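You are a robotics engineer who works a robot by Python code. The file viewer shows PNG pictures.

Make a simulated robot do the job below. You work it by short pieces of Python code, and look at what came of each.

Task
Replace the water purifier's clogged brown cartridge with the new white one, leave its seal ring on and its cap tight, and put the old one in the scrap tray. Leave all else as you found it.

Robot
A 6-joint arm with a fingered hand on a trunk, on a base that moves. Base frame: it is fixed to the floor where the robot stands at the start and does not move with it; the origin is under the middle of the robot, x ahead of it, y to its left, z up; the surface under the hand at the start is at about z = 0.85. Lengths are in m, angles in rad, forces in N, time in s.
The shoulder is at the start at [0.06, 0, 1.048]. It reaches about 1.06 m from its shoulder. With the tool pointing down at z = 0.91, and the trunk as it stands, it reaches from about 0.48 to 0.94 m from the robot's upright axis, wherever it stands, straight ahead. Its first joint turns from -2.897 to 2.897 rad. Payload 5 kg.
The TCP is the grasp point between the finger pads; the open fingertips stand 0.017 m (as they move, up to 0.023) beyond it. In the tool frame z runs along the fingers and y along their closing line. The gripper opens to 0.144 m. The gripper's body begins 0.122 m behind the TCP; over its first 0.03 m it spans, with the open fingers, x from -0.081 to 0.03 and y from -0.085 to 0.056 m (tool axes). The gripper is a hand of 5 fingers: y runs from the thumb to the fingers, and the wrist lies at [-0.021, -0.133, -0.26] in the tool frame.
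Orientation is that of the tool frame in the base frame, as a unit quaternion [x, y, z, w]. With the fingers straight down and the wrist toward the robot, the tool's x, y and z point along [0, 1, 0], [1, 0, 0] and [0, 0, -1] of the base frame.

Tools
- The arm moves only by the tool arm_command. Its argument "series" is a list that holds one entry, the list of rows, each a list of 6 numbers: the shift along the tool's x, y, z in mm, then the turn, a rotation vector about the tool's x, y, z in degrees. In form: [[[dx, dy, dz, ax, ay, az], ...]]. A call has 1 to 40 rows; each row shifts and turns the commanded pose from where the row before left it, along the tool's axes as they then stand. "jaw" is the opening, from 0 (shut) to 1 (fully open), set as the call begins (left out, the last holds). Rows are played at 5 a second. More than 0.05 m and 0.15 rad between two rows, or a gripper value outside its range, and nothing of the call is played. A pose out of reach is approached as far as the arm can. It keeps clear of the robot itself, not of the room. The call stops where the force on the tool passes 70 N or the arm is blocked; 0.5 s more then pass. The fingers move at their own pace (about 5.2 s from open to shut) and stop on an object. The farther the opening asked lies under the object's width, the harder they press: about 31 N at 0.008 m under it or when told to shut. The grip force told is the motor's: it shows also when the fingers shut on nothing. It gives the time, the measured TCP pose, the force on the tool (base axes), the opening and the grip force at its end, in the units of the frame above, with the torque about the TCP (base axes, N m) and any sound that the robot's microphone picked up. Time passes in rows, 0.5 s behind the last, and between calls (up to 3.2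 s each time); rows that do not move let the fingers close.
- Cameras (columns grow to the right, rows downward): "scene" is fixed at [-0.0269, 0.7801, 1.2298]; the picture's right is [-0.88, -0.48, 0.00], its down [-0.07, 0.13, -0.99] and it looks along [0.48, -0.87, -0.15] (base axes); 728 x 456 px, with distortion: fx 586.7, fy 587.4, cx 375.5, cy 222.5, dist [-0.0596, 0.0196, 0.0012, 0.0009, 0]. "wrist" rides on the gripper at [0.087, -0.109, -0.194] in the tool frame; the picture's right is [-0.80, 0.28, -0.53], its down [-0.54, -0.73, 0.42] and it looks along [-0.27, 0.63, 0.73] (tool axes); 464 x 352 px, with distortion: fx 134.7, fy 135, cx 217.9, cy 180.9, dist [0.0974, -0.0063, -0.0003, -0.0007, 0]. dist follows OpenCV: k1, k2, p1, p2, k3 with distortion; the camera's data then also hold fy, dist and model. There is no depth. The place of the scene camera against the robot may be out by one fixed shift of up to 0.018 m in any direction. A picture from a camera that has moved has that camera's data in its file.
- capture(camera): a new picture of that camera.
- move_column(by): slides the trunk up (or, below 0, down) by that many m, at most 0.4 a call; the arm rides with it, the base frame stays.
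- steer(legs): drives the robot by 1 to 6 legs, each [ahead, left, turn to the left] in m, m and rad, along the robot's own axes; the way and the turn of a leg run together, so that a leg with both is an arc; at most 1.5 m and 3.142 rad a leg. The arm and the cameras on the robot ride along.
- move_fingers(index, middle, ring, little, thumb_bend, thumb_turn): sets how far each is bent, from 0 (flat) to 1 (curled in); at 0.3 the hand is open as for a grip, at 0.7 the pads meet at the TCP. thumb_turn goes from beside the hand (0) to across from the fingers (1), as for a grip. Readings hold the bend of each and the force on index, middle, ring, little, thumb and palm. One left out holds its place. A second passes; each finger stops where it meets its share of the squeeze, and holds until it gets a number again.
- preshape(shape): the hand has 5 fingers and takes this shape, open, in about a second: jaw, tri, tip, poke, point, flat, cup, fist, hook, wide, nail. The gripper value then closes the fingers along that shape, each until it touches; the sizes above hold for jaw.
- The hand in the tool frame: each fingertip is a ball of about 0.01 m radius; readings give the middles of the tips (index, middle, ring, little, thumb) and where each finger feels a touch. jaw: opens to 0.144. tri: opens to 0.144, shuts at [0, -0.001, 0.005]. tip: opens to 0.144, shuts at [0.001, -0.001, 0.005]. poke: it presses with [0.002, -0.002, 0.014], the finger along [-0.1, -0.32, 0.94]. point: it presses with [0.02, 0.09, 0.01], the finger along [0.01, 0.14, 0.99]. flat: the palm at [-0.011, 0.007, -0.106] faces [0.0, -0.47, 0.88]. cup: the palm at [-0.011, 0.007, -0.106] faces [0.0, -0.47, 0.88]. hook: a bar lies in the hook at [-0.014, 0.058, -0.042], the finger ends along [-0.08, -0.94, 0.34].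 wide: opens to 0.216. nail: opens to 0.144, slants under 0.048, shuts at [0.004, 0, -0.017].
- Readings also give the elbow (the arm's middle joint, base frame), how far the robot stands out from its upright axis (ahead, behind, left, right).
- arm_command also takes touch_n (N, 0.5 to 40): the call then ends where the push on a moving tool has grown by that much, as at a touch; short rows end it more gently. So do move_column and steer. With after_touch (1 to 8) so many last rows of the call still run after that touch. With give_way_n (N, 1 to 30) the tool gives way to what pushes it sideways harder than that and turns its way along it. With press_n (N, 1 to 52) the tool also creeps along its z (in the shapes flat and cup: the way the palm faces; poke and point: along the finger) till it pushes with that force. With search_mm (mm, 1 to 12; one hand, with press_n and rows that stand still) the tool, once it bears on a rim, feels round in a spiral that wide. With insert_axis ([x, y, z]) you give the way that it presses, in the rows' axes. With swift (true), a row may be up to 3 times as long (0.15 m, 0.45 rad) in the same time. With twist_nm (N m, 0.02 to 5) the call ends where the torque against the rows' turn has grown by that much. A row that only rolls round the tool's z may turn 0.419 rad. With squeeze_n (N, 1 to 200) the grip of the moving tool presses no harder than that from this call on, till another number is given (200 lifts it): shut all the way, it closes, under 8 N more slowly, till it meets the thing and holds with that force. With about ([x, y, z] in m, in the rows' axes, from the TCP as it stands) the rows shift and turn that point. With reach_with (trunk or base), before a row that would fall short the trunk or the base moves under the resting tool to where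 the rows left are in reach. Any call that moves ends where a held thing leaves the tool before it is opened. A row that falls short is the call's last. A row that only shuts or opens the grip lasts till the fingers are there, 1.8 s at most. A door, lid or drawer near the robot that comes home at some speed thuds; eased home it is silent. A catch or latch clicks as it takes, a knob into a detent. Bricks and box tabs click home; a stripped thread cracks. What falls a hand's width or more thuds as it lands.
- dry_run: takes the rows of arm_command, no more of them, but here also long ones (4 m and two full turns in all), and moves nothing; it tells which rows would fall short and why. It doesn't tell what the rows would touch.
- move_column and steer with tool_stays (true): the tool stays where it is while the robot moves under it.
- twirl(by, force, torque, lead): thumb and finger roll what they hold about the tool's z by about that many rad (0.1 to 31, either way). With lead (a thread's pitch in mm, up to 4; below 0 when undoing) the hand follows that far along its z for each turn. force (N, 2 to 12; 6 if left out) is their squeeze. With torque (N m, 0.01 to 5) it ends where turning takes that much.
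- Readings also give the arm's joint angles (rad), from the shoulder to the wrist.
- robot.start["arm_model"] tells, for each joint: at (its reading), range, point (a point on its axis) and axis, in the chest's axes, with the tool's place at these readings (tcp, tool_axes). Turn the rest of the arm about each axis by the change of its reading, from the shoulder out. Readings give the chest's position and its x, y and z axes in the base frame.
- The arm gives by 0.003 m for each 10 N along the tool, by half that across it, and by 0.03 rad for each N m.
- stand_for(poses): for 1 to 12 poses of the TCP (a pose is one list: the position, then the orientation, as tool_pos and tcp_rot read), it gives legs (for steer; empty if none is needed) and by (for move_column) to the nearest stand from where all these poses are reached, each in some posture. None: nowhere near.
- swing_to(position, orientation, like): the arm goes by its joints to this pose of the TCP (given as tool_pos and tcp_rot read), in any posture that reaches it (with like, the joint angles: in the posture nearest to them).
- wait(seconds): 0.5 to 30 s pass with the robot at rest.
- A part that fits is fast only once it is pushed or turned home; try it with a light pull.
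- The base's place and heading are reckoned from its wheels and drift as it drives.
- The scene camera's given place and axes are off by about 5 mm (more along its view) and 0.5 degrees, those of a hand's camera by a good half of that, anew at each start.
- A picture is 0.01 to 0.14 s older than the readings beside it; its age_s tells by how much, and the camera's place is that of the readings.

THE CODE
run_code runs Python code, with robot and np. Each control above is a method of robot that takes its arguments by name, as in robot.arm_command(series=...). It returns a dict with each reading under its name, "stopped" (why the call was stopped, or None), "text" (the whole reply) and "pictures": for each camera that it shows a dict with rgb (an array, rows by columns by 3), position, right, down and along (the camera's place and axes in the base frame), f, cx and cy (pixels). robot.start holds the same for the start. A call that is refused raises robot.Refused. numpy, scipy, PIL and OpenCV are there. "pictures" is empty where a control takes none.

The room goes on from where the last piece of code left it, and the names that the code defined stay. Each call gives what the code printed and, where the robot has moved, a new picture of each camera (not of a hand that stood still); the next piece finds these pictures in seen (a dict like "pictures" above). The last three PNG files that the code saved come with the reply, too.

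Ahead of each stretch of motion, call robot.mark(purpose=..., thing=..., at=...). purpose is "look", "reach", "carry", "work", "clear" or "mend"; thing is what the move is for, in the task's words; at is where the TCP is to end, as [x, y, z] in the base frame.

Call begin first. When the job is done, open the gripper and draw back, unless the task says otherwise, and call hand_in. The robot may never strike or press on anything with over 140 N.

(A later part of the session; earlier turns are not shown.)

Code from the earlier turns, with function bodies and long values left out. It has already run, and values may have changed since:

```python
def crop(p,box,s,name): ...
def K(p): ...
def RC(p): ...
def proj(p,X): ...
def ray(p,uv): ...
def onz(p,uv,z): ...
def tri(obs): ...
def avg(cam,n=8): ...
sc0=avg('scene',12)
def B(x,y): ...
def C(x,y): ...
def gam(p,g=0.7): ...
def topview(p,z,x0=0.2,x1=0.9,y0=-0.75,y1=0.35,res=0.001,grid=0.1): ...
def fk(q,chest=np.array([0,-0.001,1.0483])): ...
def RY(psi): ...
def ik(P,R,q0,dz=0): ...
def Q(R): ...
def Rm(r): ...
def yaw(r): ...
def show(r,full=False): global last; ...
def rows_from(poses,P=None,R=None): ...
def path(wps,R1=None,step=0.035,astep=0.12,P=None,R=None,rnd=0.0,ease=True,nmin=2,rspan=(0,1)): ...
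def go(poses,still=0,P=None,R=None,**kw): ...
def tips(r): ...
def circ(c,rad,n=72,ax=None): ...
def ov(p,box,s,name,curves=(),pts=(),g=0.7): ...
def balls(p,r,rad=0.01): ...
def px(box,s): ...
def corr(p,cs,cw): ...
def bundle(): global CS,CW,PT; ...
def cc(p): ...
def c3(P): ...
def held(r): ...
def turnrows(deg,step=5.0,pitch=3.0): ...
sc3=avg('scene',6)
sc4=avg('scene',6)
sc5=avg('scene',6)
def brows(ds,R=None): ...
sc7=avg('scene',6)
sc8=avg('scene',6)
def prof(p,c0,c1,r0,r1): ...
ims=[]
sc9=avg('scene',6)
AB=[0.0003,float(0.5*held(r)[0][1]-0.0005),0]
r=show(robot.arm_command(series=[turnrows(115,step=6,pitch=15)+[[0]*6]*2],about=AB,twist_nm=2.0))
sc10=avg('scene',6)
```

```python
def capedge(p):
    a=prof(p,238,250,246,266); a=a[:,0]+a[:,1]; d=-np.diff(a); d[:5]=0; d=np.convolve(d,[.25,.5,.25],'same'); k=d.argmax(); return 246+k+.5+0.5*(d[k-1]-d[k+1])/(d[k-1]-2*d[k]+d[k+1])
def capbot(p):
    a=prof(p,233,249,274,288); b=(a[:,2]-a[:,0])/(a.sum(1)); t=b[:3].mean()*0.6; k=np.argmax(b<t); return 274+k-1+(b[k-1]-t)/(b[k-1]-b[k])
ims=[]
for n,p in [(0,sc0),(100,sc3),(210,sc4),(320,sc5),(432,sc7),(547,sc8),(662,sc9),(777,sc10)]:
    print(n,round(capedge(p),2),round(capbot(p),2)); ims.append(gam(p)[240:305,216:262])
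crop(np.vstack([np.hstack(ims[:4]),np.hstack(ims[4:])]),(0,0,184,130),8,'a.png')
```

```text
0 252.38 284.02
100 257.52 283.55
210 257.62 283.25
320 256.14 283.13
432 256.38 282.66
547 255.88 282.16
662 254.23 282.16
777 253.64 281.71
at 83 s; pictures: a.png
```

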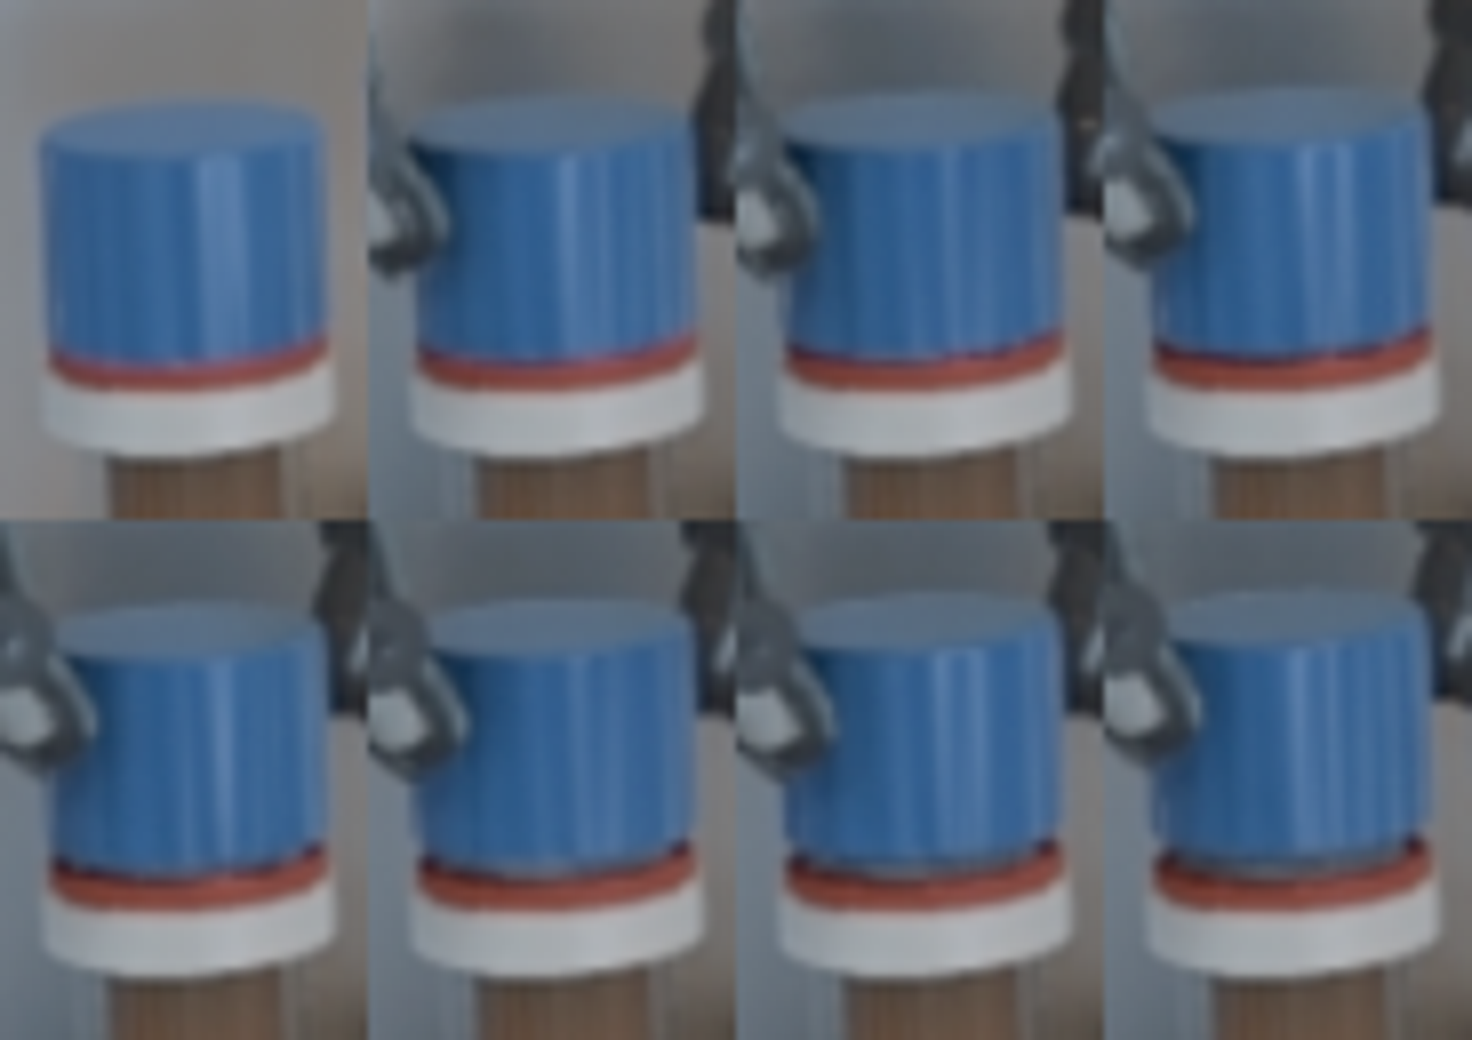

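```python
robot.mark(purpose='work',thing='cap of the brown cartridge',at=[0.645,0.054,1.027])
rows=[[0,0,1.0,0,0,0],[0]*6,[0]*6]+turnrows(-115,step=8,pitch=6)
r=show(robot.arm_command(series=[rows],about=[0.0003,0.0,0],jaw=0.47))
r=show(robot.arm_command(series=[[[0]*6]],jaw=0.0)); print(held(r))
AB=[0.0,float(held(r)[0][1]-0.001),0]
r=show(robot.arm_command(series=[turnrows(118,step=6,pitch=15)+[[0]*6]*2],about=AB,twist_nm=2.0)); print(held(r),r['fingertips'])
sc11=avg('scene',6); r11=r
ov(cc(sc11),(180,190,310,320),8,'a.png')
```

```text
t 87.7 stop None pos [0.6457 0.0542 1.0244] yaw -50.4 zaxis [-0.0007  0.0019 -1.    ] 
  F [-0.5, 0.9, -0.4] M [0.0, -0.04, -0.03] w 0.0683 gf 0.1 ff [0.1, 0.1, 0.0, 0.0, 0.0, 0.0]
    joints allow a turn about the tool's z of: [1.396, -0.873]
t 89.4 stop None pos [0.646  0.0547 1.0243] yaw -50.4 zaxis [-0.0007  0.0019 -1.    ] 
  F [0.8, 0.4, -0.2] M [0.03, 0.01, 0.02] w 0.0469 gf 29.7 ff [12.8, 12.4, 0.1, 0.0, 27.3, 0.0]
    mean force: [-0.13, 0.24, 0.19]
    touch: [[0.0097, 0.0273, 0.0051], [-0.0092, 0.0271, 0.0051], -, -, [-0.0011, -0.0275, 0.0043]]
    joints allow a turn about the tool's z of: [1.396, -0.873]
(array([-0.003 ,  0.0001]), np.float64(0.035567343296959236), array([0.6437, 0.0527, 1.0193]))
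t 94.4 stop None pos [0.6442 0.054  1.0249] yaw 67.6 zaxis [ 0.0063  0.0008 -1.    ] 
  F [1.0, -2.6, -7.0] M [-0.07, -0.03, -0.02] w 0.0457 gf 29.4 ff [12.3, 12.6, 0.0, 0.1, 27.9, 0.1]
    mean force: [1.56, -2.77, -7.03]
    touch: [[0.0099, 0.0274, 0.005], [-0.0094, 0.027, 0.0053], -, -, [-0.0007, -0.028, 0.0044]]
    joints allow a turn about the tool's z of: [3.491, -0.873]
(array([-0.0025, -0.    ]), np.float64(0.035443692464469594), array([0.6465, 0.053 , 1.0199])) [[0.0118, 0.0324, 0.0049], [-0.0131, 0.0338, 0.0063], [-0.0351, -0.0061, -0.0934], [-0.0523, -0.0065, -0.1003], [-0.0003, -0.0354, 0.004]]
at 94 s; pictures: scene, wrist, a.png
```

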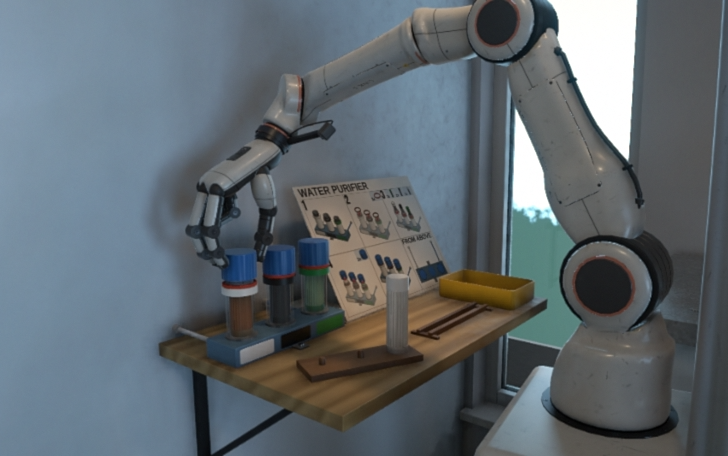

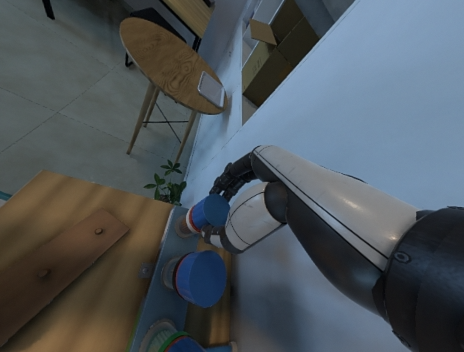

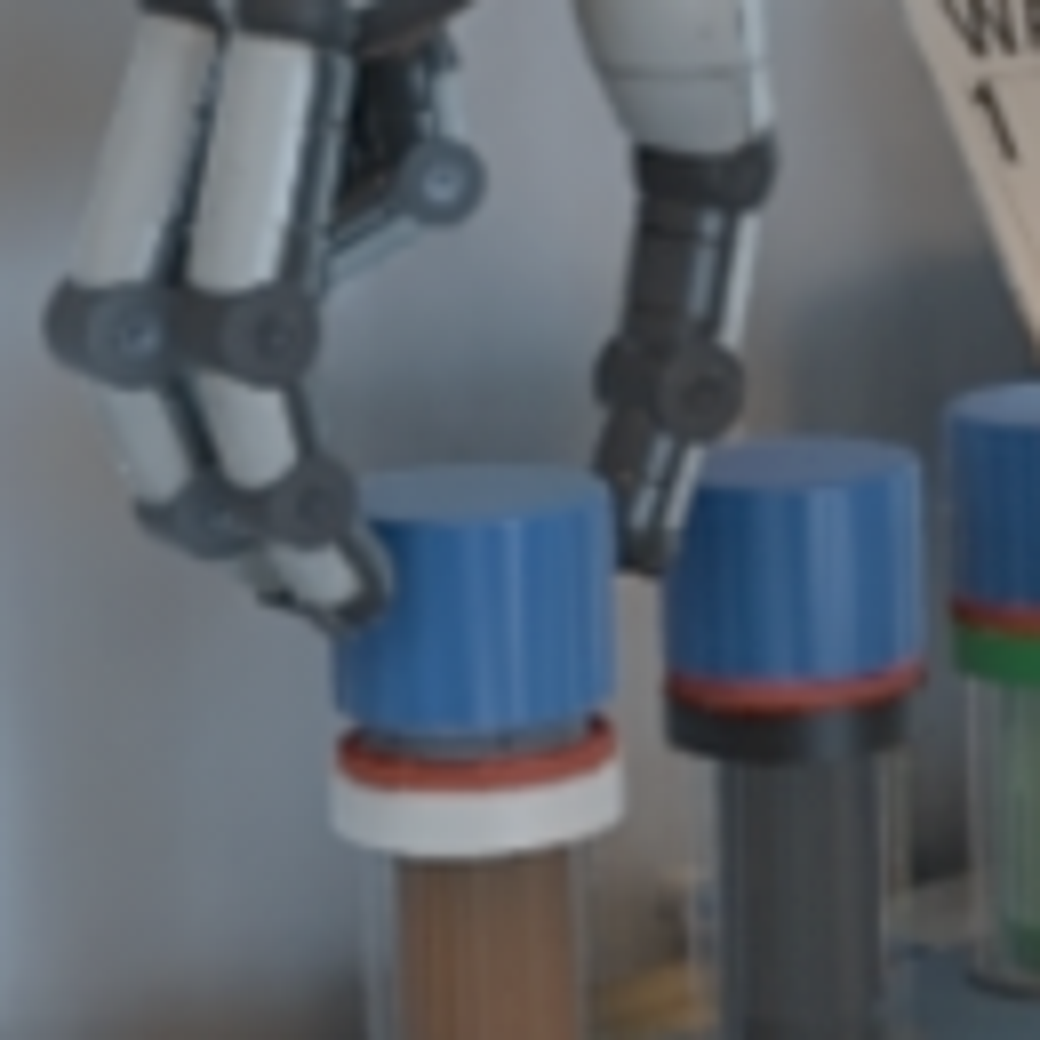

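```python
robot.mark(purpose='work',thing='cap of the brown cartridge',at=[0.645,0.054,1.027])
r=show(robot.arm_command(series=[turnrows(32,step=6,pitch=6)+[[0]*6]*2],about=[0,0,0],twist_nm=0.5)); print(held(r),r['fingertips'])
sc12=avg('scene',6); r12=r
ov(cc(sc12),(180,190,310,320),8,'a.png')
```

```text
t 96.7 stop None pos [0.6444 0.0542 1.0253] yaw 99.4 zaxis [-0.0002  0.002  -1.    ] 
  F [2.0, -2.3, -7.5] M [-0.04, -0.04, -0.02] w 0.0458 gf 30.1 ff [11.9, 12.2, 0.0, 0.0, 28.5, 0.0]
    mean force: [2.81, -2.18, -7.56]
    touch: [[0.0099, 0.0257, 0.0052], [-0.0093, 0.0269, 0.0059], -, -, [-0.0009, -0.0285, 0.0036]]
    joints allow a turn about the tool's z of: [4.014, -0.349]
(array([-0.0019, -0.0001]), np.float64(0.035308827647204576), array([0.6463, 0.0544, 1.0203])) [[0.0118, 0.0324, 0.0049], [-0.0133, 0.0333, 0.0055], [-0.0351, -0.0061, -0.0934], [-0.0523, -0.0065, -0.1003], [-0.0003, -0.0354, 0.004]]
at 97 s; pictures: scene, wrist, a.png
```

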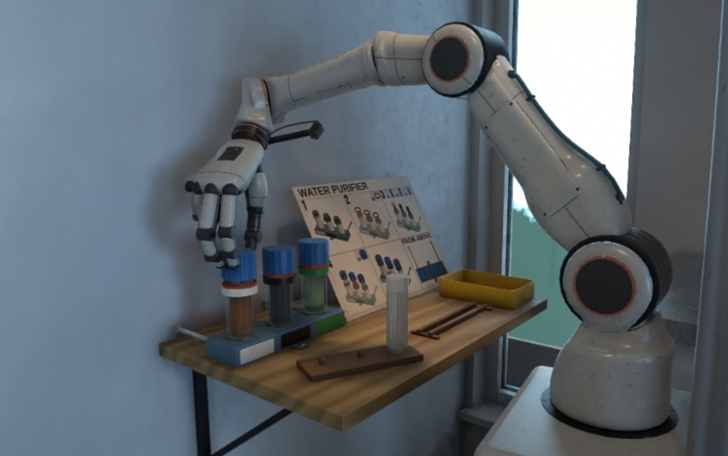

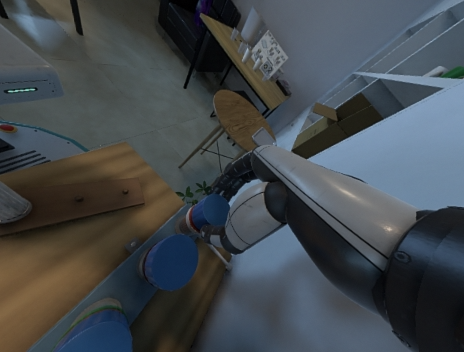

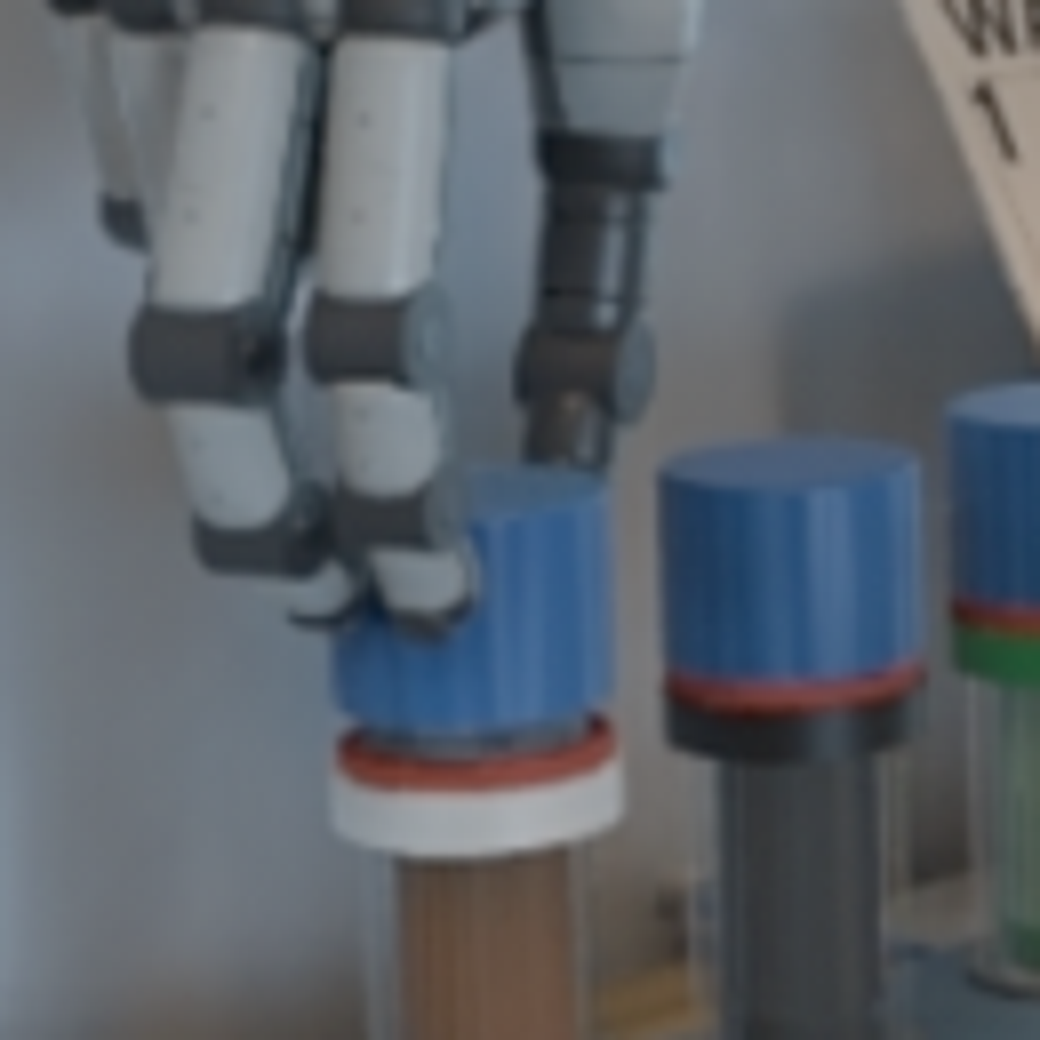

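```python
robot.mark(purpose='work',thing='cap of the brown cartridge',at=[0.645,0.054,1.028])
rows=[[0,0,1.5,0,0,0],[0]*6,[0]*6]+turnrows(-155,step=10,pitch=5)
r=show(robot.arm_command(series=[rows],about=[0.0,0.0,0],jaw=0.45))
assert r['stopped'] is None
r=show(robot.arm_command(series=[[[0]*6]],jaw=0.0)); print(held(r))
AB=[0.0,float(held(r)[0][1]-0.0005),0]
r=show(robot.arm_command(series=[turnrows(160,step=6,pitch=11)+[[0]*6]*2],about=AB,twist_nm=1.0)); print(held(r),r['fingertips'])
sc13=avg('scene',6); r13=r
ov(cc(sc13),(180,190,310,320),8,'a.png')
```

```text
t 101.5 stop None pos [0.6452 0.0549 1.0254] yaw -55.3 zaxis [ 0.0032  0.0031 -1.    ] 
  F [0.4, 0.0, 0.2] M [0.0, 0.01, -0.04] w 0.0648 gf 0.1 ff [0.1, 0.0, 0.0, 0.1, 0.0, 0.1]
    joints allow a turn about the tool's z of: [1.396, -2.967]
t 103.0 stop None pos [0.6453 0.0546 1.0251] yaw -55.3 zaxis [ 0.0038  0.0012 -1.    ] 
  F [1.7, 0.1, -0.5] M [0.03, -0.01, -0.05] w 0.047 gf 30.0 ff [13.9, 11.6, 0.0, 0.0, 26.4, 0.0]
    mean force: [0.3, -0.3, -0.15]
    touch: [[0.0097, 0.0271, 0.0053], [-0.0093, 0.028, 0.0052], -, -, [0.0003, -0.028, 0.0043]]
    joints allow a turn about the tool's z of: [1.396, -2.967]
(array([0.0004, 0.0002]), np.float64(0.03626767373919834), array([0.6458, 0.0546, 1.0201]))
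t 109.4 stop None pos [0.6448 0.0563 1.0323] yaw 104.6 zaxis [ 0.0082 -0.001  -1.    ] 
  F [-0.1, -2.4, 1.6] M [-0.13, -0.07, 0.04] w 0.0454 gf 29.4 ff [12.8, 13.2, 0.0, 0.0, 29.8, 0.0]
    mean force: [0.57, -2.47, -0.92]
    touch: [[0.0103, 0.0272, 0.005], [-0.0102, 0.0267, 0.0047], -, -, [-0.0011, -0.028, 0.0044]]
    joints allow a turn about the tool's z of: [4.189, -0.175]
(array([ 0.0007, -0.0004]), np.float64(0.035672258061629034), array([0.6443, 0.0558, 1.0273])) [[0.0138, 0.0328, 0.0052], [-0.0132, 0.0325, 0.0045], [-0.0349, -0.0059, -0.0929], [-0.0531, -0.0075, -0.101], [-0.001, -0.036, 0.0032]]
at 109 s; pictures: scene, wrist, a.png
```

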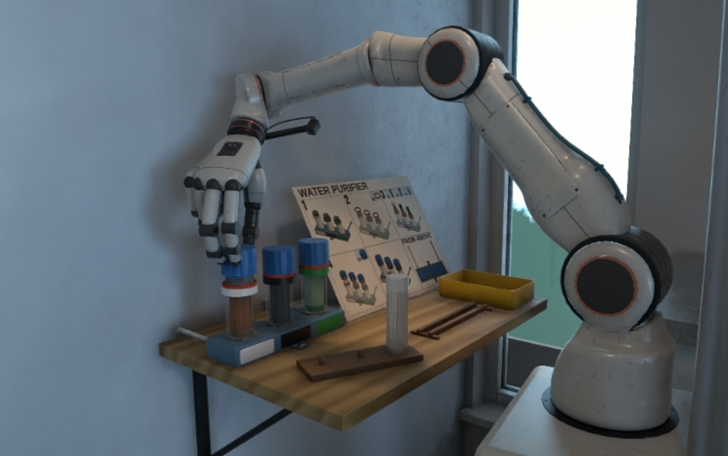

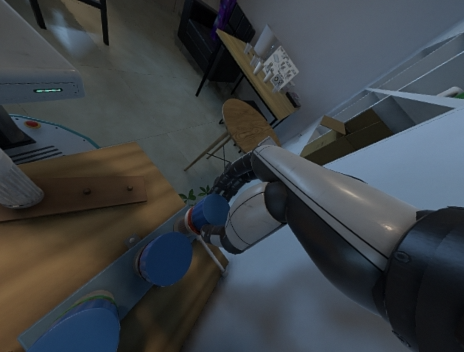

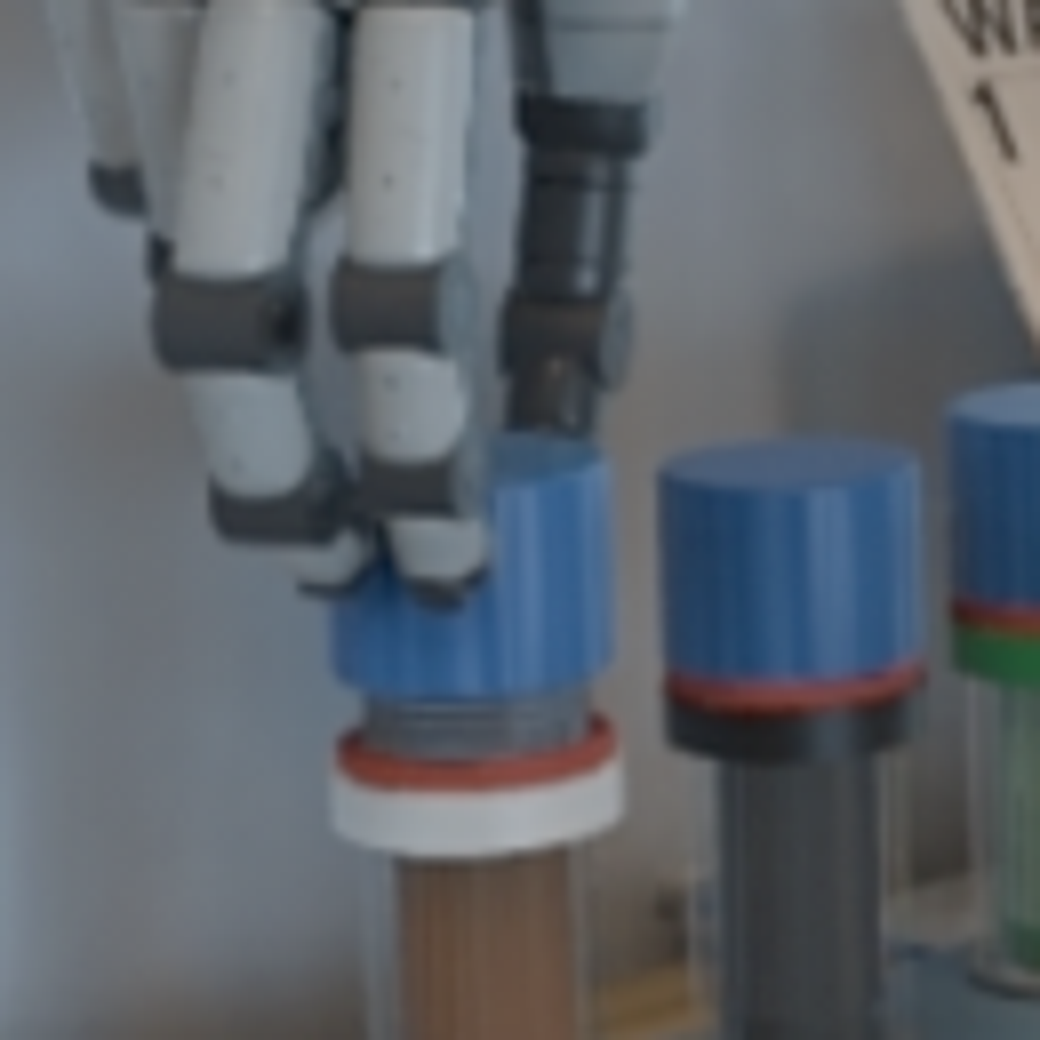

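```python
CAPSPOT=np.array([0.49,-0.22])
robot.mark(purpose='carry',thing='cap',at=[*CAPSPOT,0.884])
P0=np.array([0.645,0.055,1.072])
pp=path([[0.645,0.055,1.09],[0.555,-0.06,1.085],[*CAPSPOT,1.02],[*CAPSPOT,0.897]],RY(60),P=P0,R=RY(104.6),rnd=0.06,step=0.028,rspan=(0.03,0.75))
print(len(pp),robot.dry_run(series=[rows_from([(P0,RY(104.6))]+pp+[(np.array([*CAPSPOT,0.878]),RY(60))])])['text'])
r=show(robot.arm_command(series=[brows([[0,-0.5,2],[0,-0.3,3]]+[[0,0,5]]*7)],touch_n=8)); print(held(r))
sc14=avg('scene',8); wr14=avg('wrist',8); r14=r
ov(cc(sc14),(180,190,310,320),8,'a.png')
ov(cc(wr14),(145,160,265,275),9,'b.png')
```

```text
19 every row is in reach
fingertips at the last pose, as now bent (base frame): [[0.494, -0.185, 0.873], [0.516, -0.198, 0.872], [0.517, -0.243, 0.97], [0.532, -0.253, 0.978], [0.471, -0.251, 0.873]]
t 111.8 stop None pos [0.6452 0.053  1.0715] yaw 104.6 zaxis [ 0.004   0.0005 -1.    ] 
  F [0.4, -0.3, -0.7] M [0.0, 0.0, 0.0] w 0.0455 gf 30.0 ff [13.3, 13.7, 0.0, 0.0, 28.8, 0.1]
    touch: [[0.0099, 0.0273, 0.0054], [-0.0098, 0.0268, 0.0053], -, -, [-0.0006, -0.028, 0.0035]]
    joints allow a turn about the tool's z of: [4.014, -0.175]
(array([ 0.0007, -0.0004]), np.float64(0.035672258061629034), array([0.6447, 0.0525, 1.0665]))
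at 112 s; pictures: scene, wrist, a.png, b.png
```

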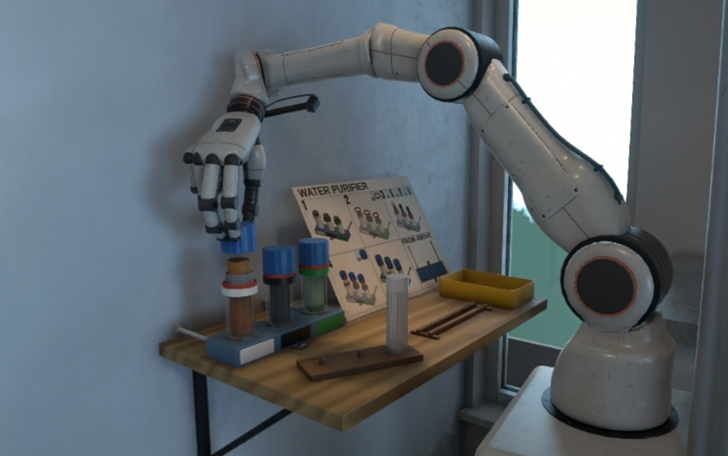

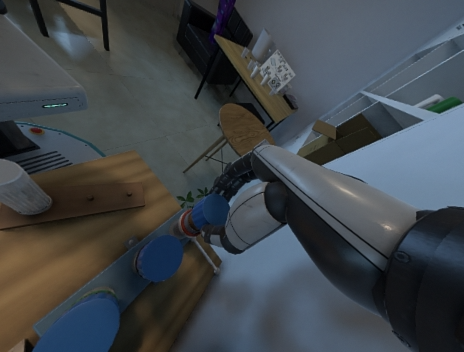

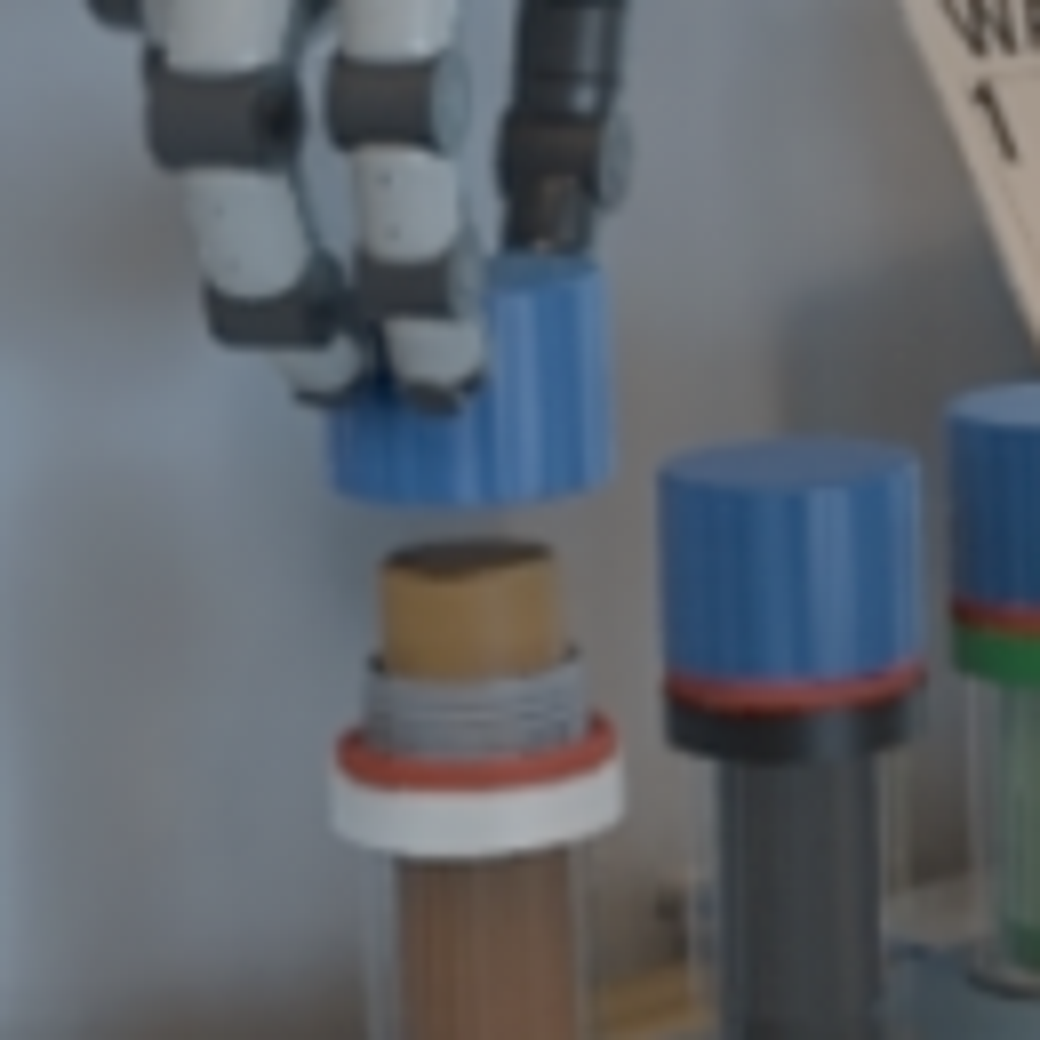

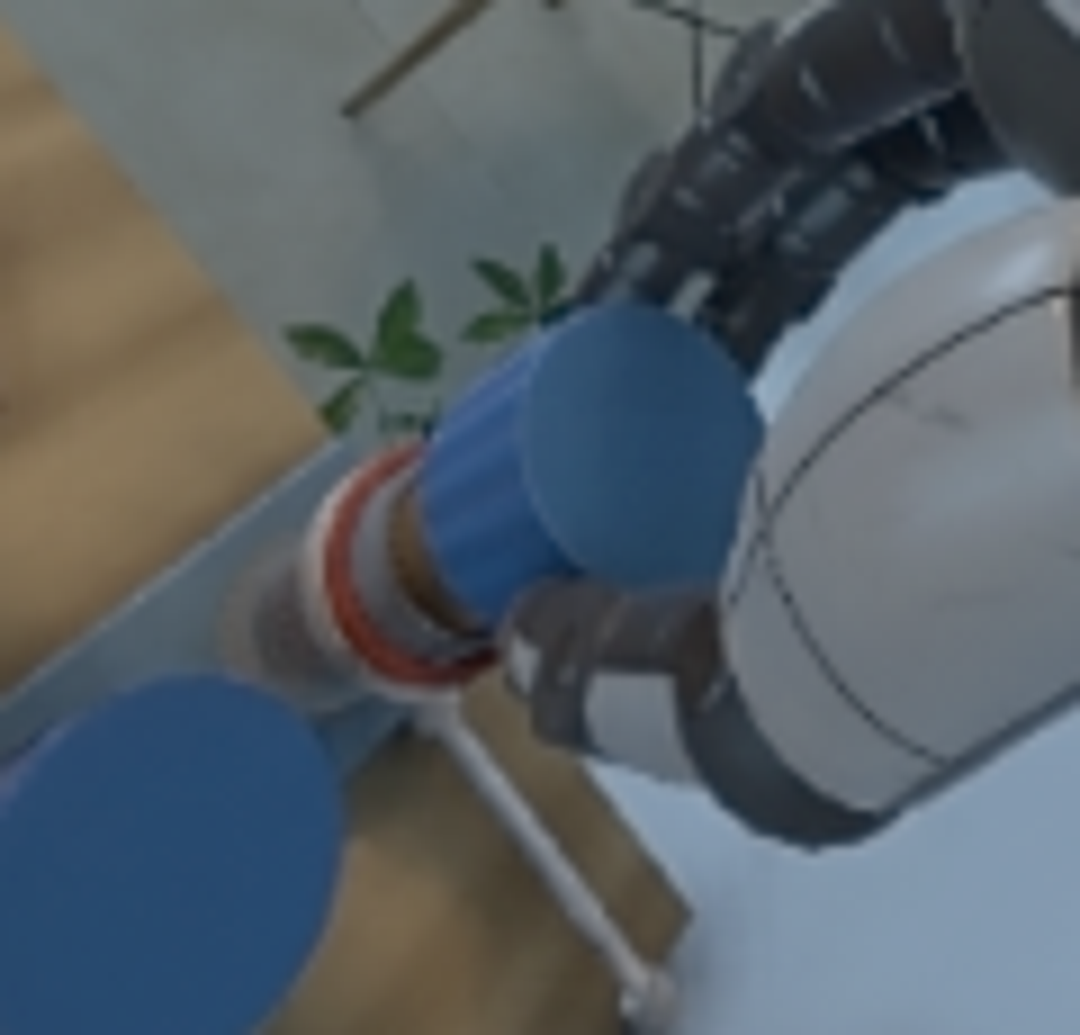

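```python
robot.mark(purpose='carry',thing='cap',at=[*CAPSPOT,0.884])
r=go(path([[0.635,0.043,1.092],[0.555,-0.06,1.087],[*CAPSPOT,1.02],[*CAPSPOT,0.896]],RY(60),rnd=0.06,step=0.028,rspan=(0.03,0.75)))
assert r['stopped'] is None
r=show(robot.arm_command(series=[brows([[0,0,-3]]*2+[[0,0,-1.5]]*10)],touch_n=3)); print(held(r))
sc15=avg('scene',8); wr15=avg('wrist',8); r15=r
ov(cc(sc15),(300,220,460,370),7,'a.png')
ov(cc(wr15),(0,0,464,352),3,'b.png',[circ(PT['new'],.0185),circ(PT['new']-[0,0,.128],.0185)])
```

```text
t 116.5 stop None pos [ 0.49  -0.217  0.896] yaw 60.2 zaxis [-0.0019  0.0005 -1.    ] 
  F [0.5, 0.1, 0.3] M [-0.03, 0.03, 0.0] w 0.0455 gf 29.7 ff [15.9, 15.2, 0.1, 0.0, 28.5, 0.0]
    touch: [[0.0094, 0.0273, 0.0047], [-0.0083, 0.0277, 0.005], -, -, [0.0001, -0.0283, 0.0044]]
    joints allow a turn about the tool's z of: [1.222, -0.524]
t 118.3 stop stopped in row 6: the force on the tool changed by as much as was asked; the commanded pose now lies on the row's line, as far along as the tool got pos [ 0.49   -0.2169  0.8871] yaw 60.2 zaxis [-0.0019  0.0005 -1.    ] 
  F [0.2, 0.8, 0.4] M [0.01, -0.02, 0.01] w 0.0455 gf 30.0 ff [16.0, 15.1, 0.1, 0.0, 28.7, 0.0]
    touch: [[0.0101, 0.0261, 0.0057], [-0.0083, 0.0273, 0.005], -, -, [-0.0002, -0.0279, 0.0033]]
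    joints allow a turn about the tool's z of: [1.222, -0.524]
    stopped in row 6: the force on the tool changed by as much as was asked; the commanded pose now lies on the row's line, as far along as the tool got
(array([ 0.0011, -0.0007]), np.float64(0.035817291361052384), array([ 0.4887, -0.217 ,  0.8821]))
at 118 s; pictures: scene, wrist, a.png, b.png
```

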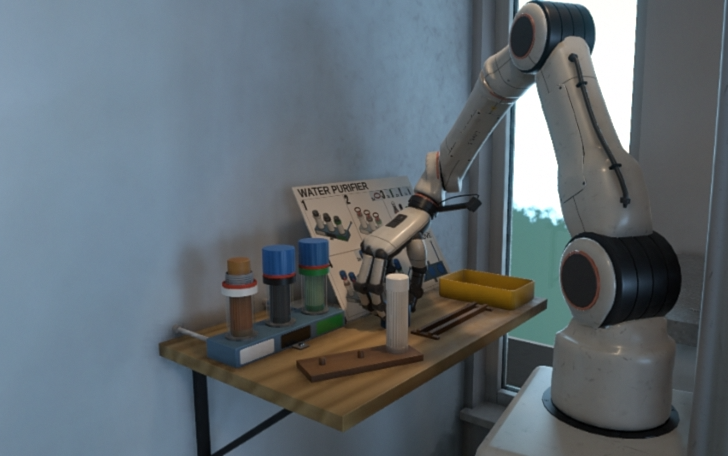

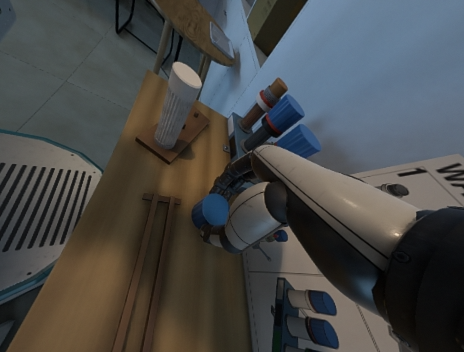

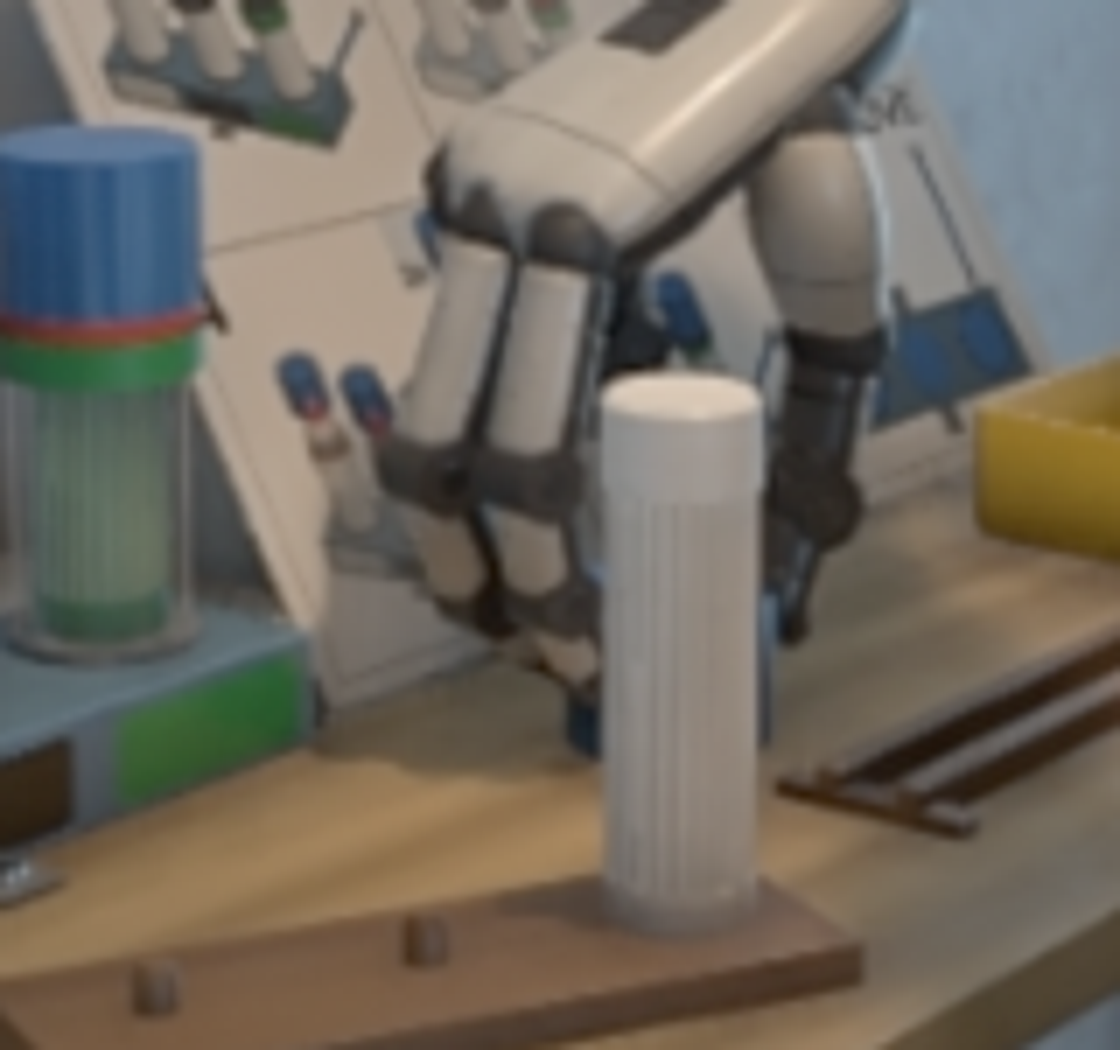

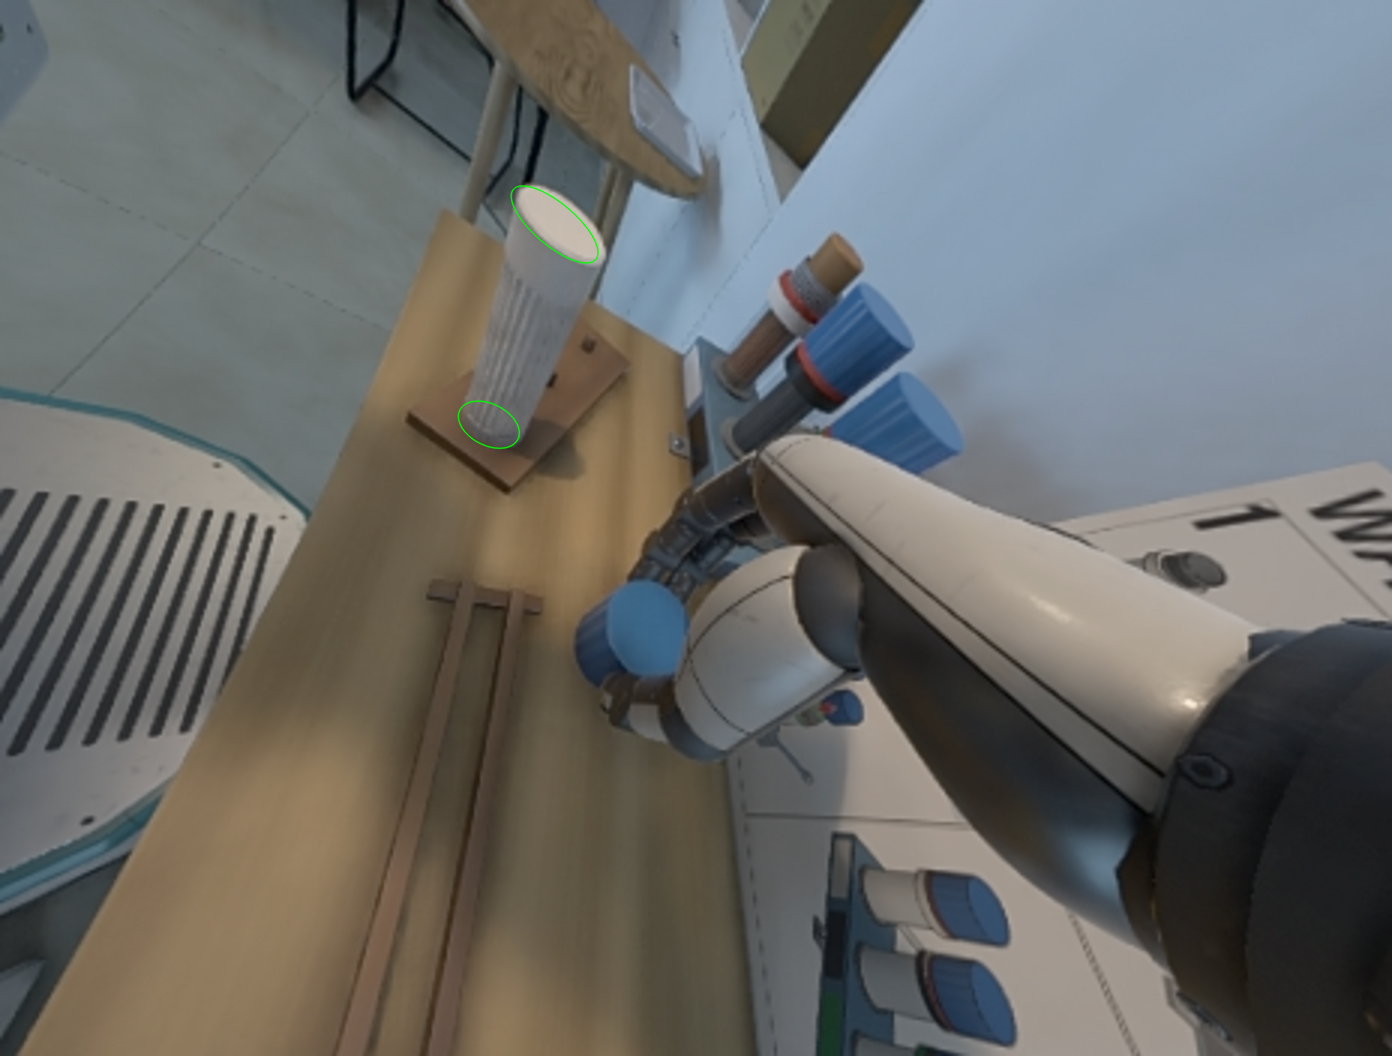

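```python
AX=np.array([0.6452,0.0540])
cur2=[circ([*AX,1.0205],.0185),circ([*AX,0.999],.023),circ([*AX,0.981],.029),circ([*AX,0.891],.0185)]
ov(cc(sc15),(205,245,285,350),11,'a.png',cur2)
ov(cc(wr15),(215,65,325,165),11,'b.png',cur2)
ov(cc(wr15),(125,50,225,215),8,'c.png',[circ(PT['new'],.0185)],[PT[k] for k in ['bFR','bBR','bBL','peg1','rBL','rFL']])
```

```text
at 118 s; pictures: a.png, b.png, c.png
```

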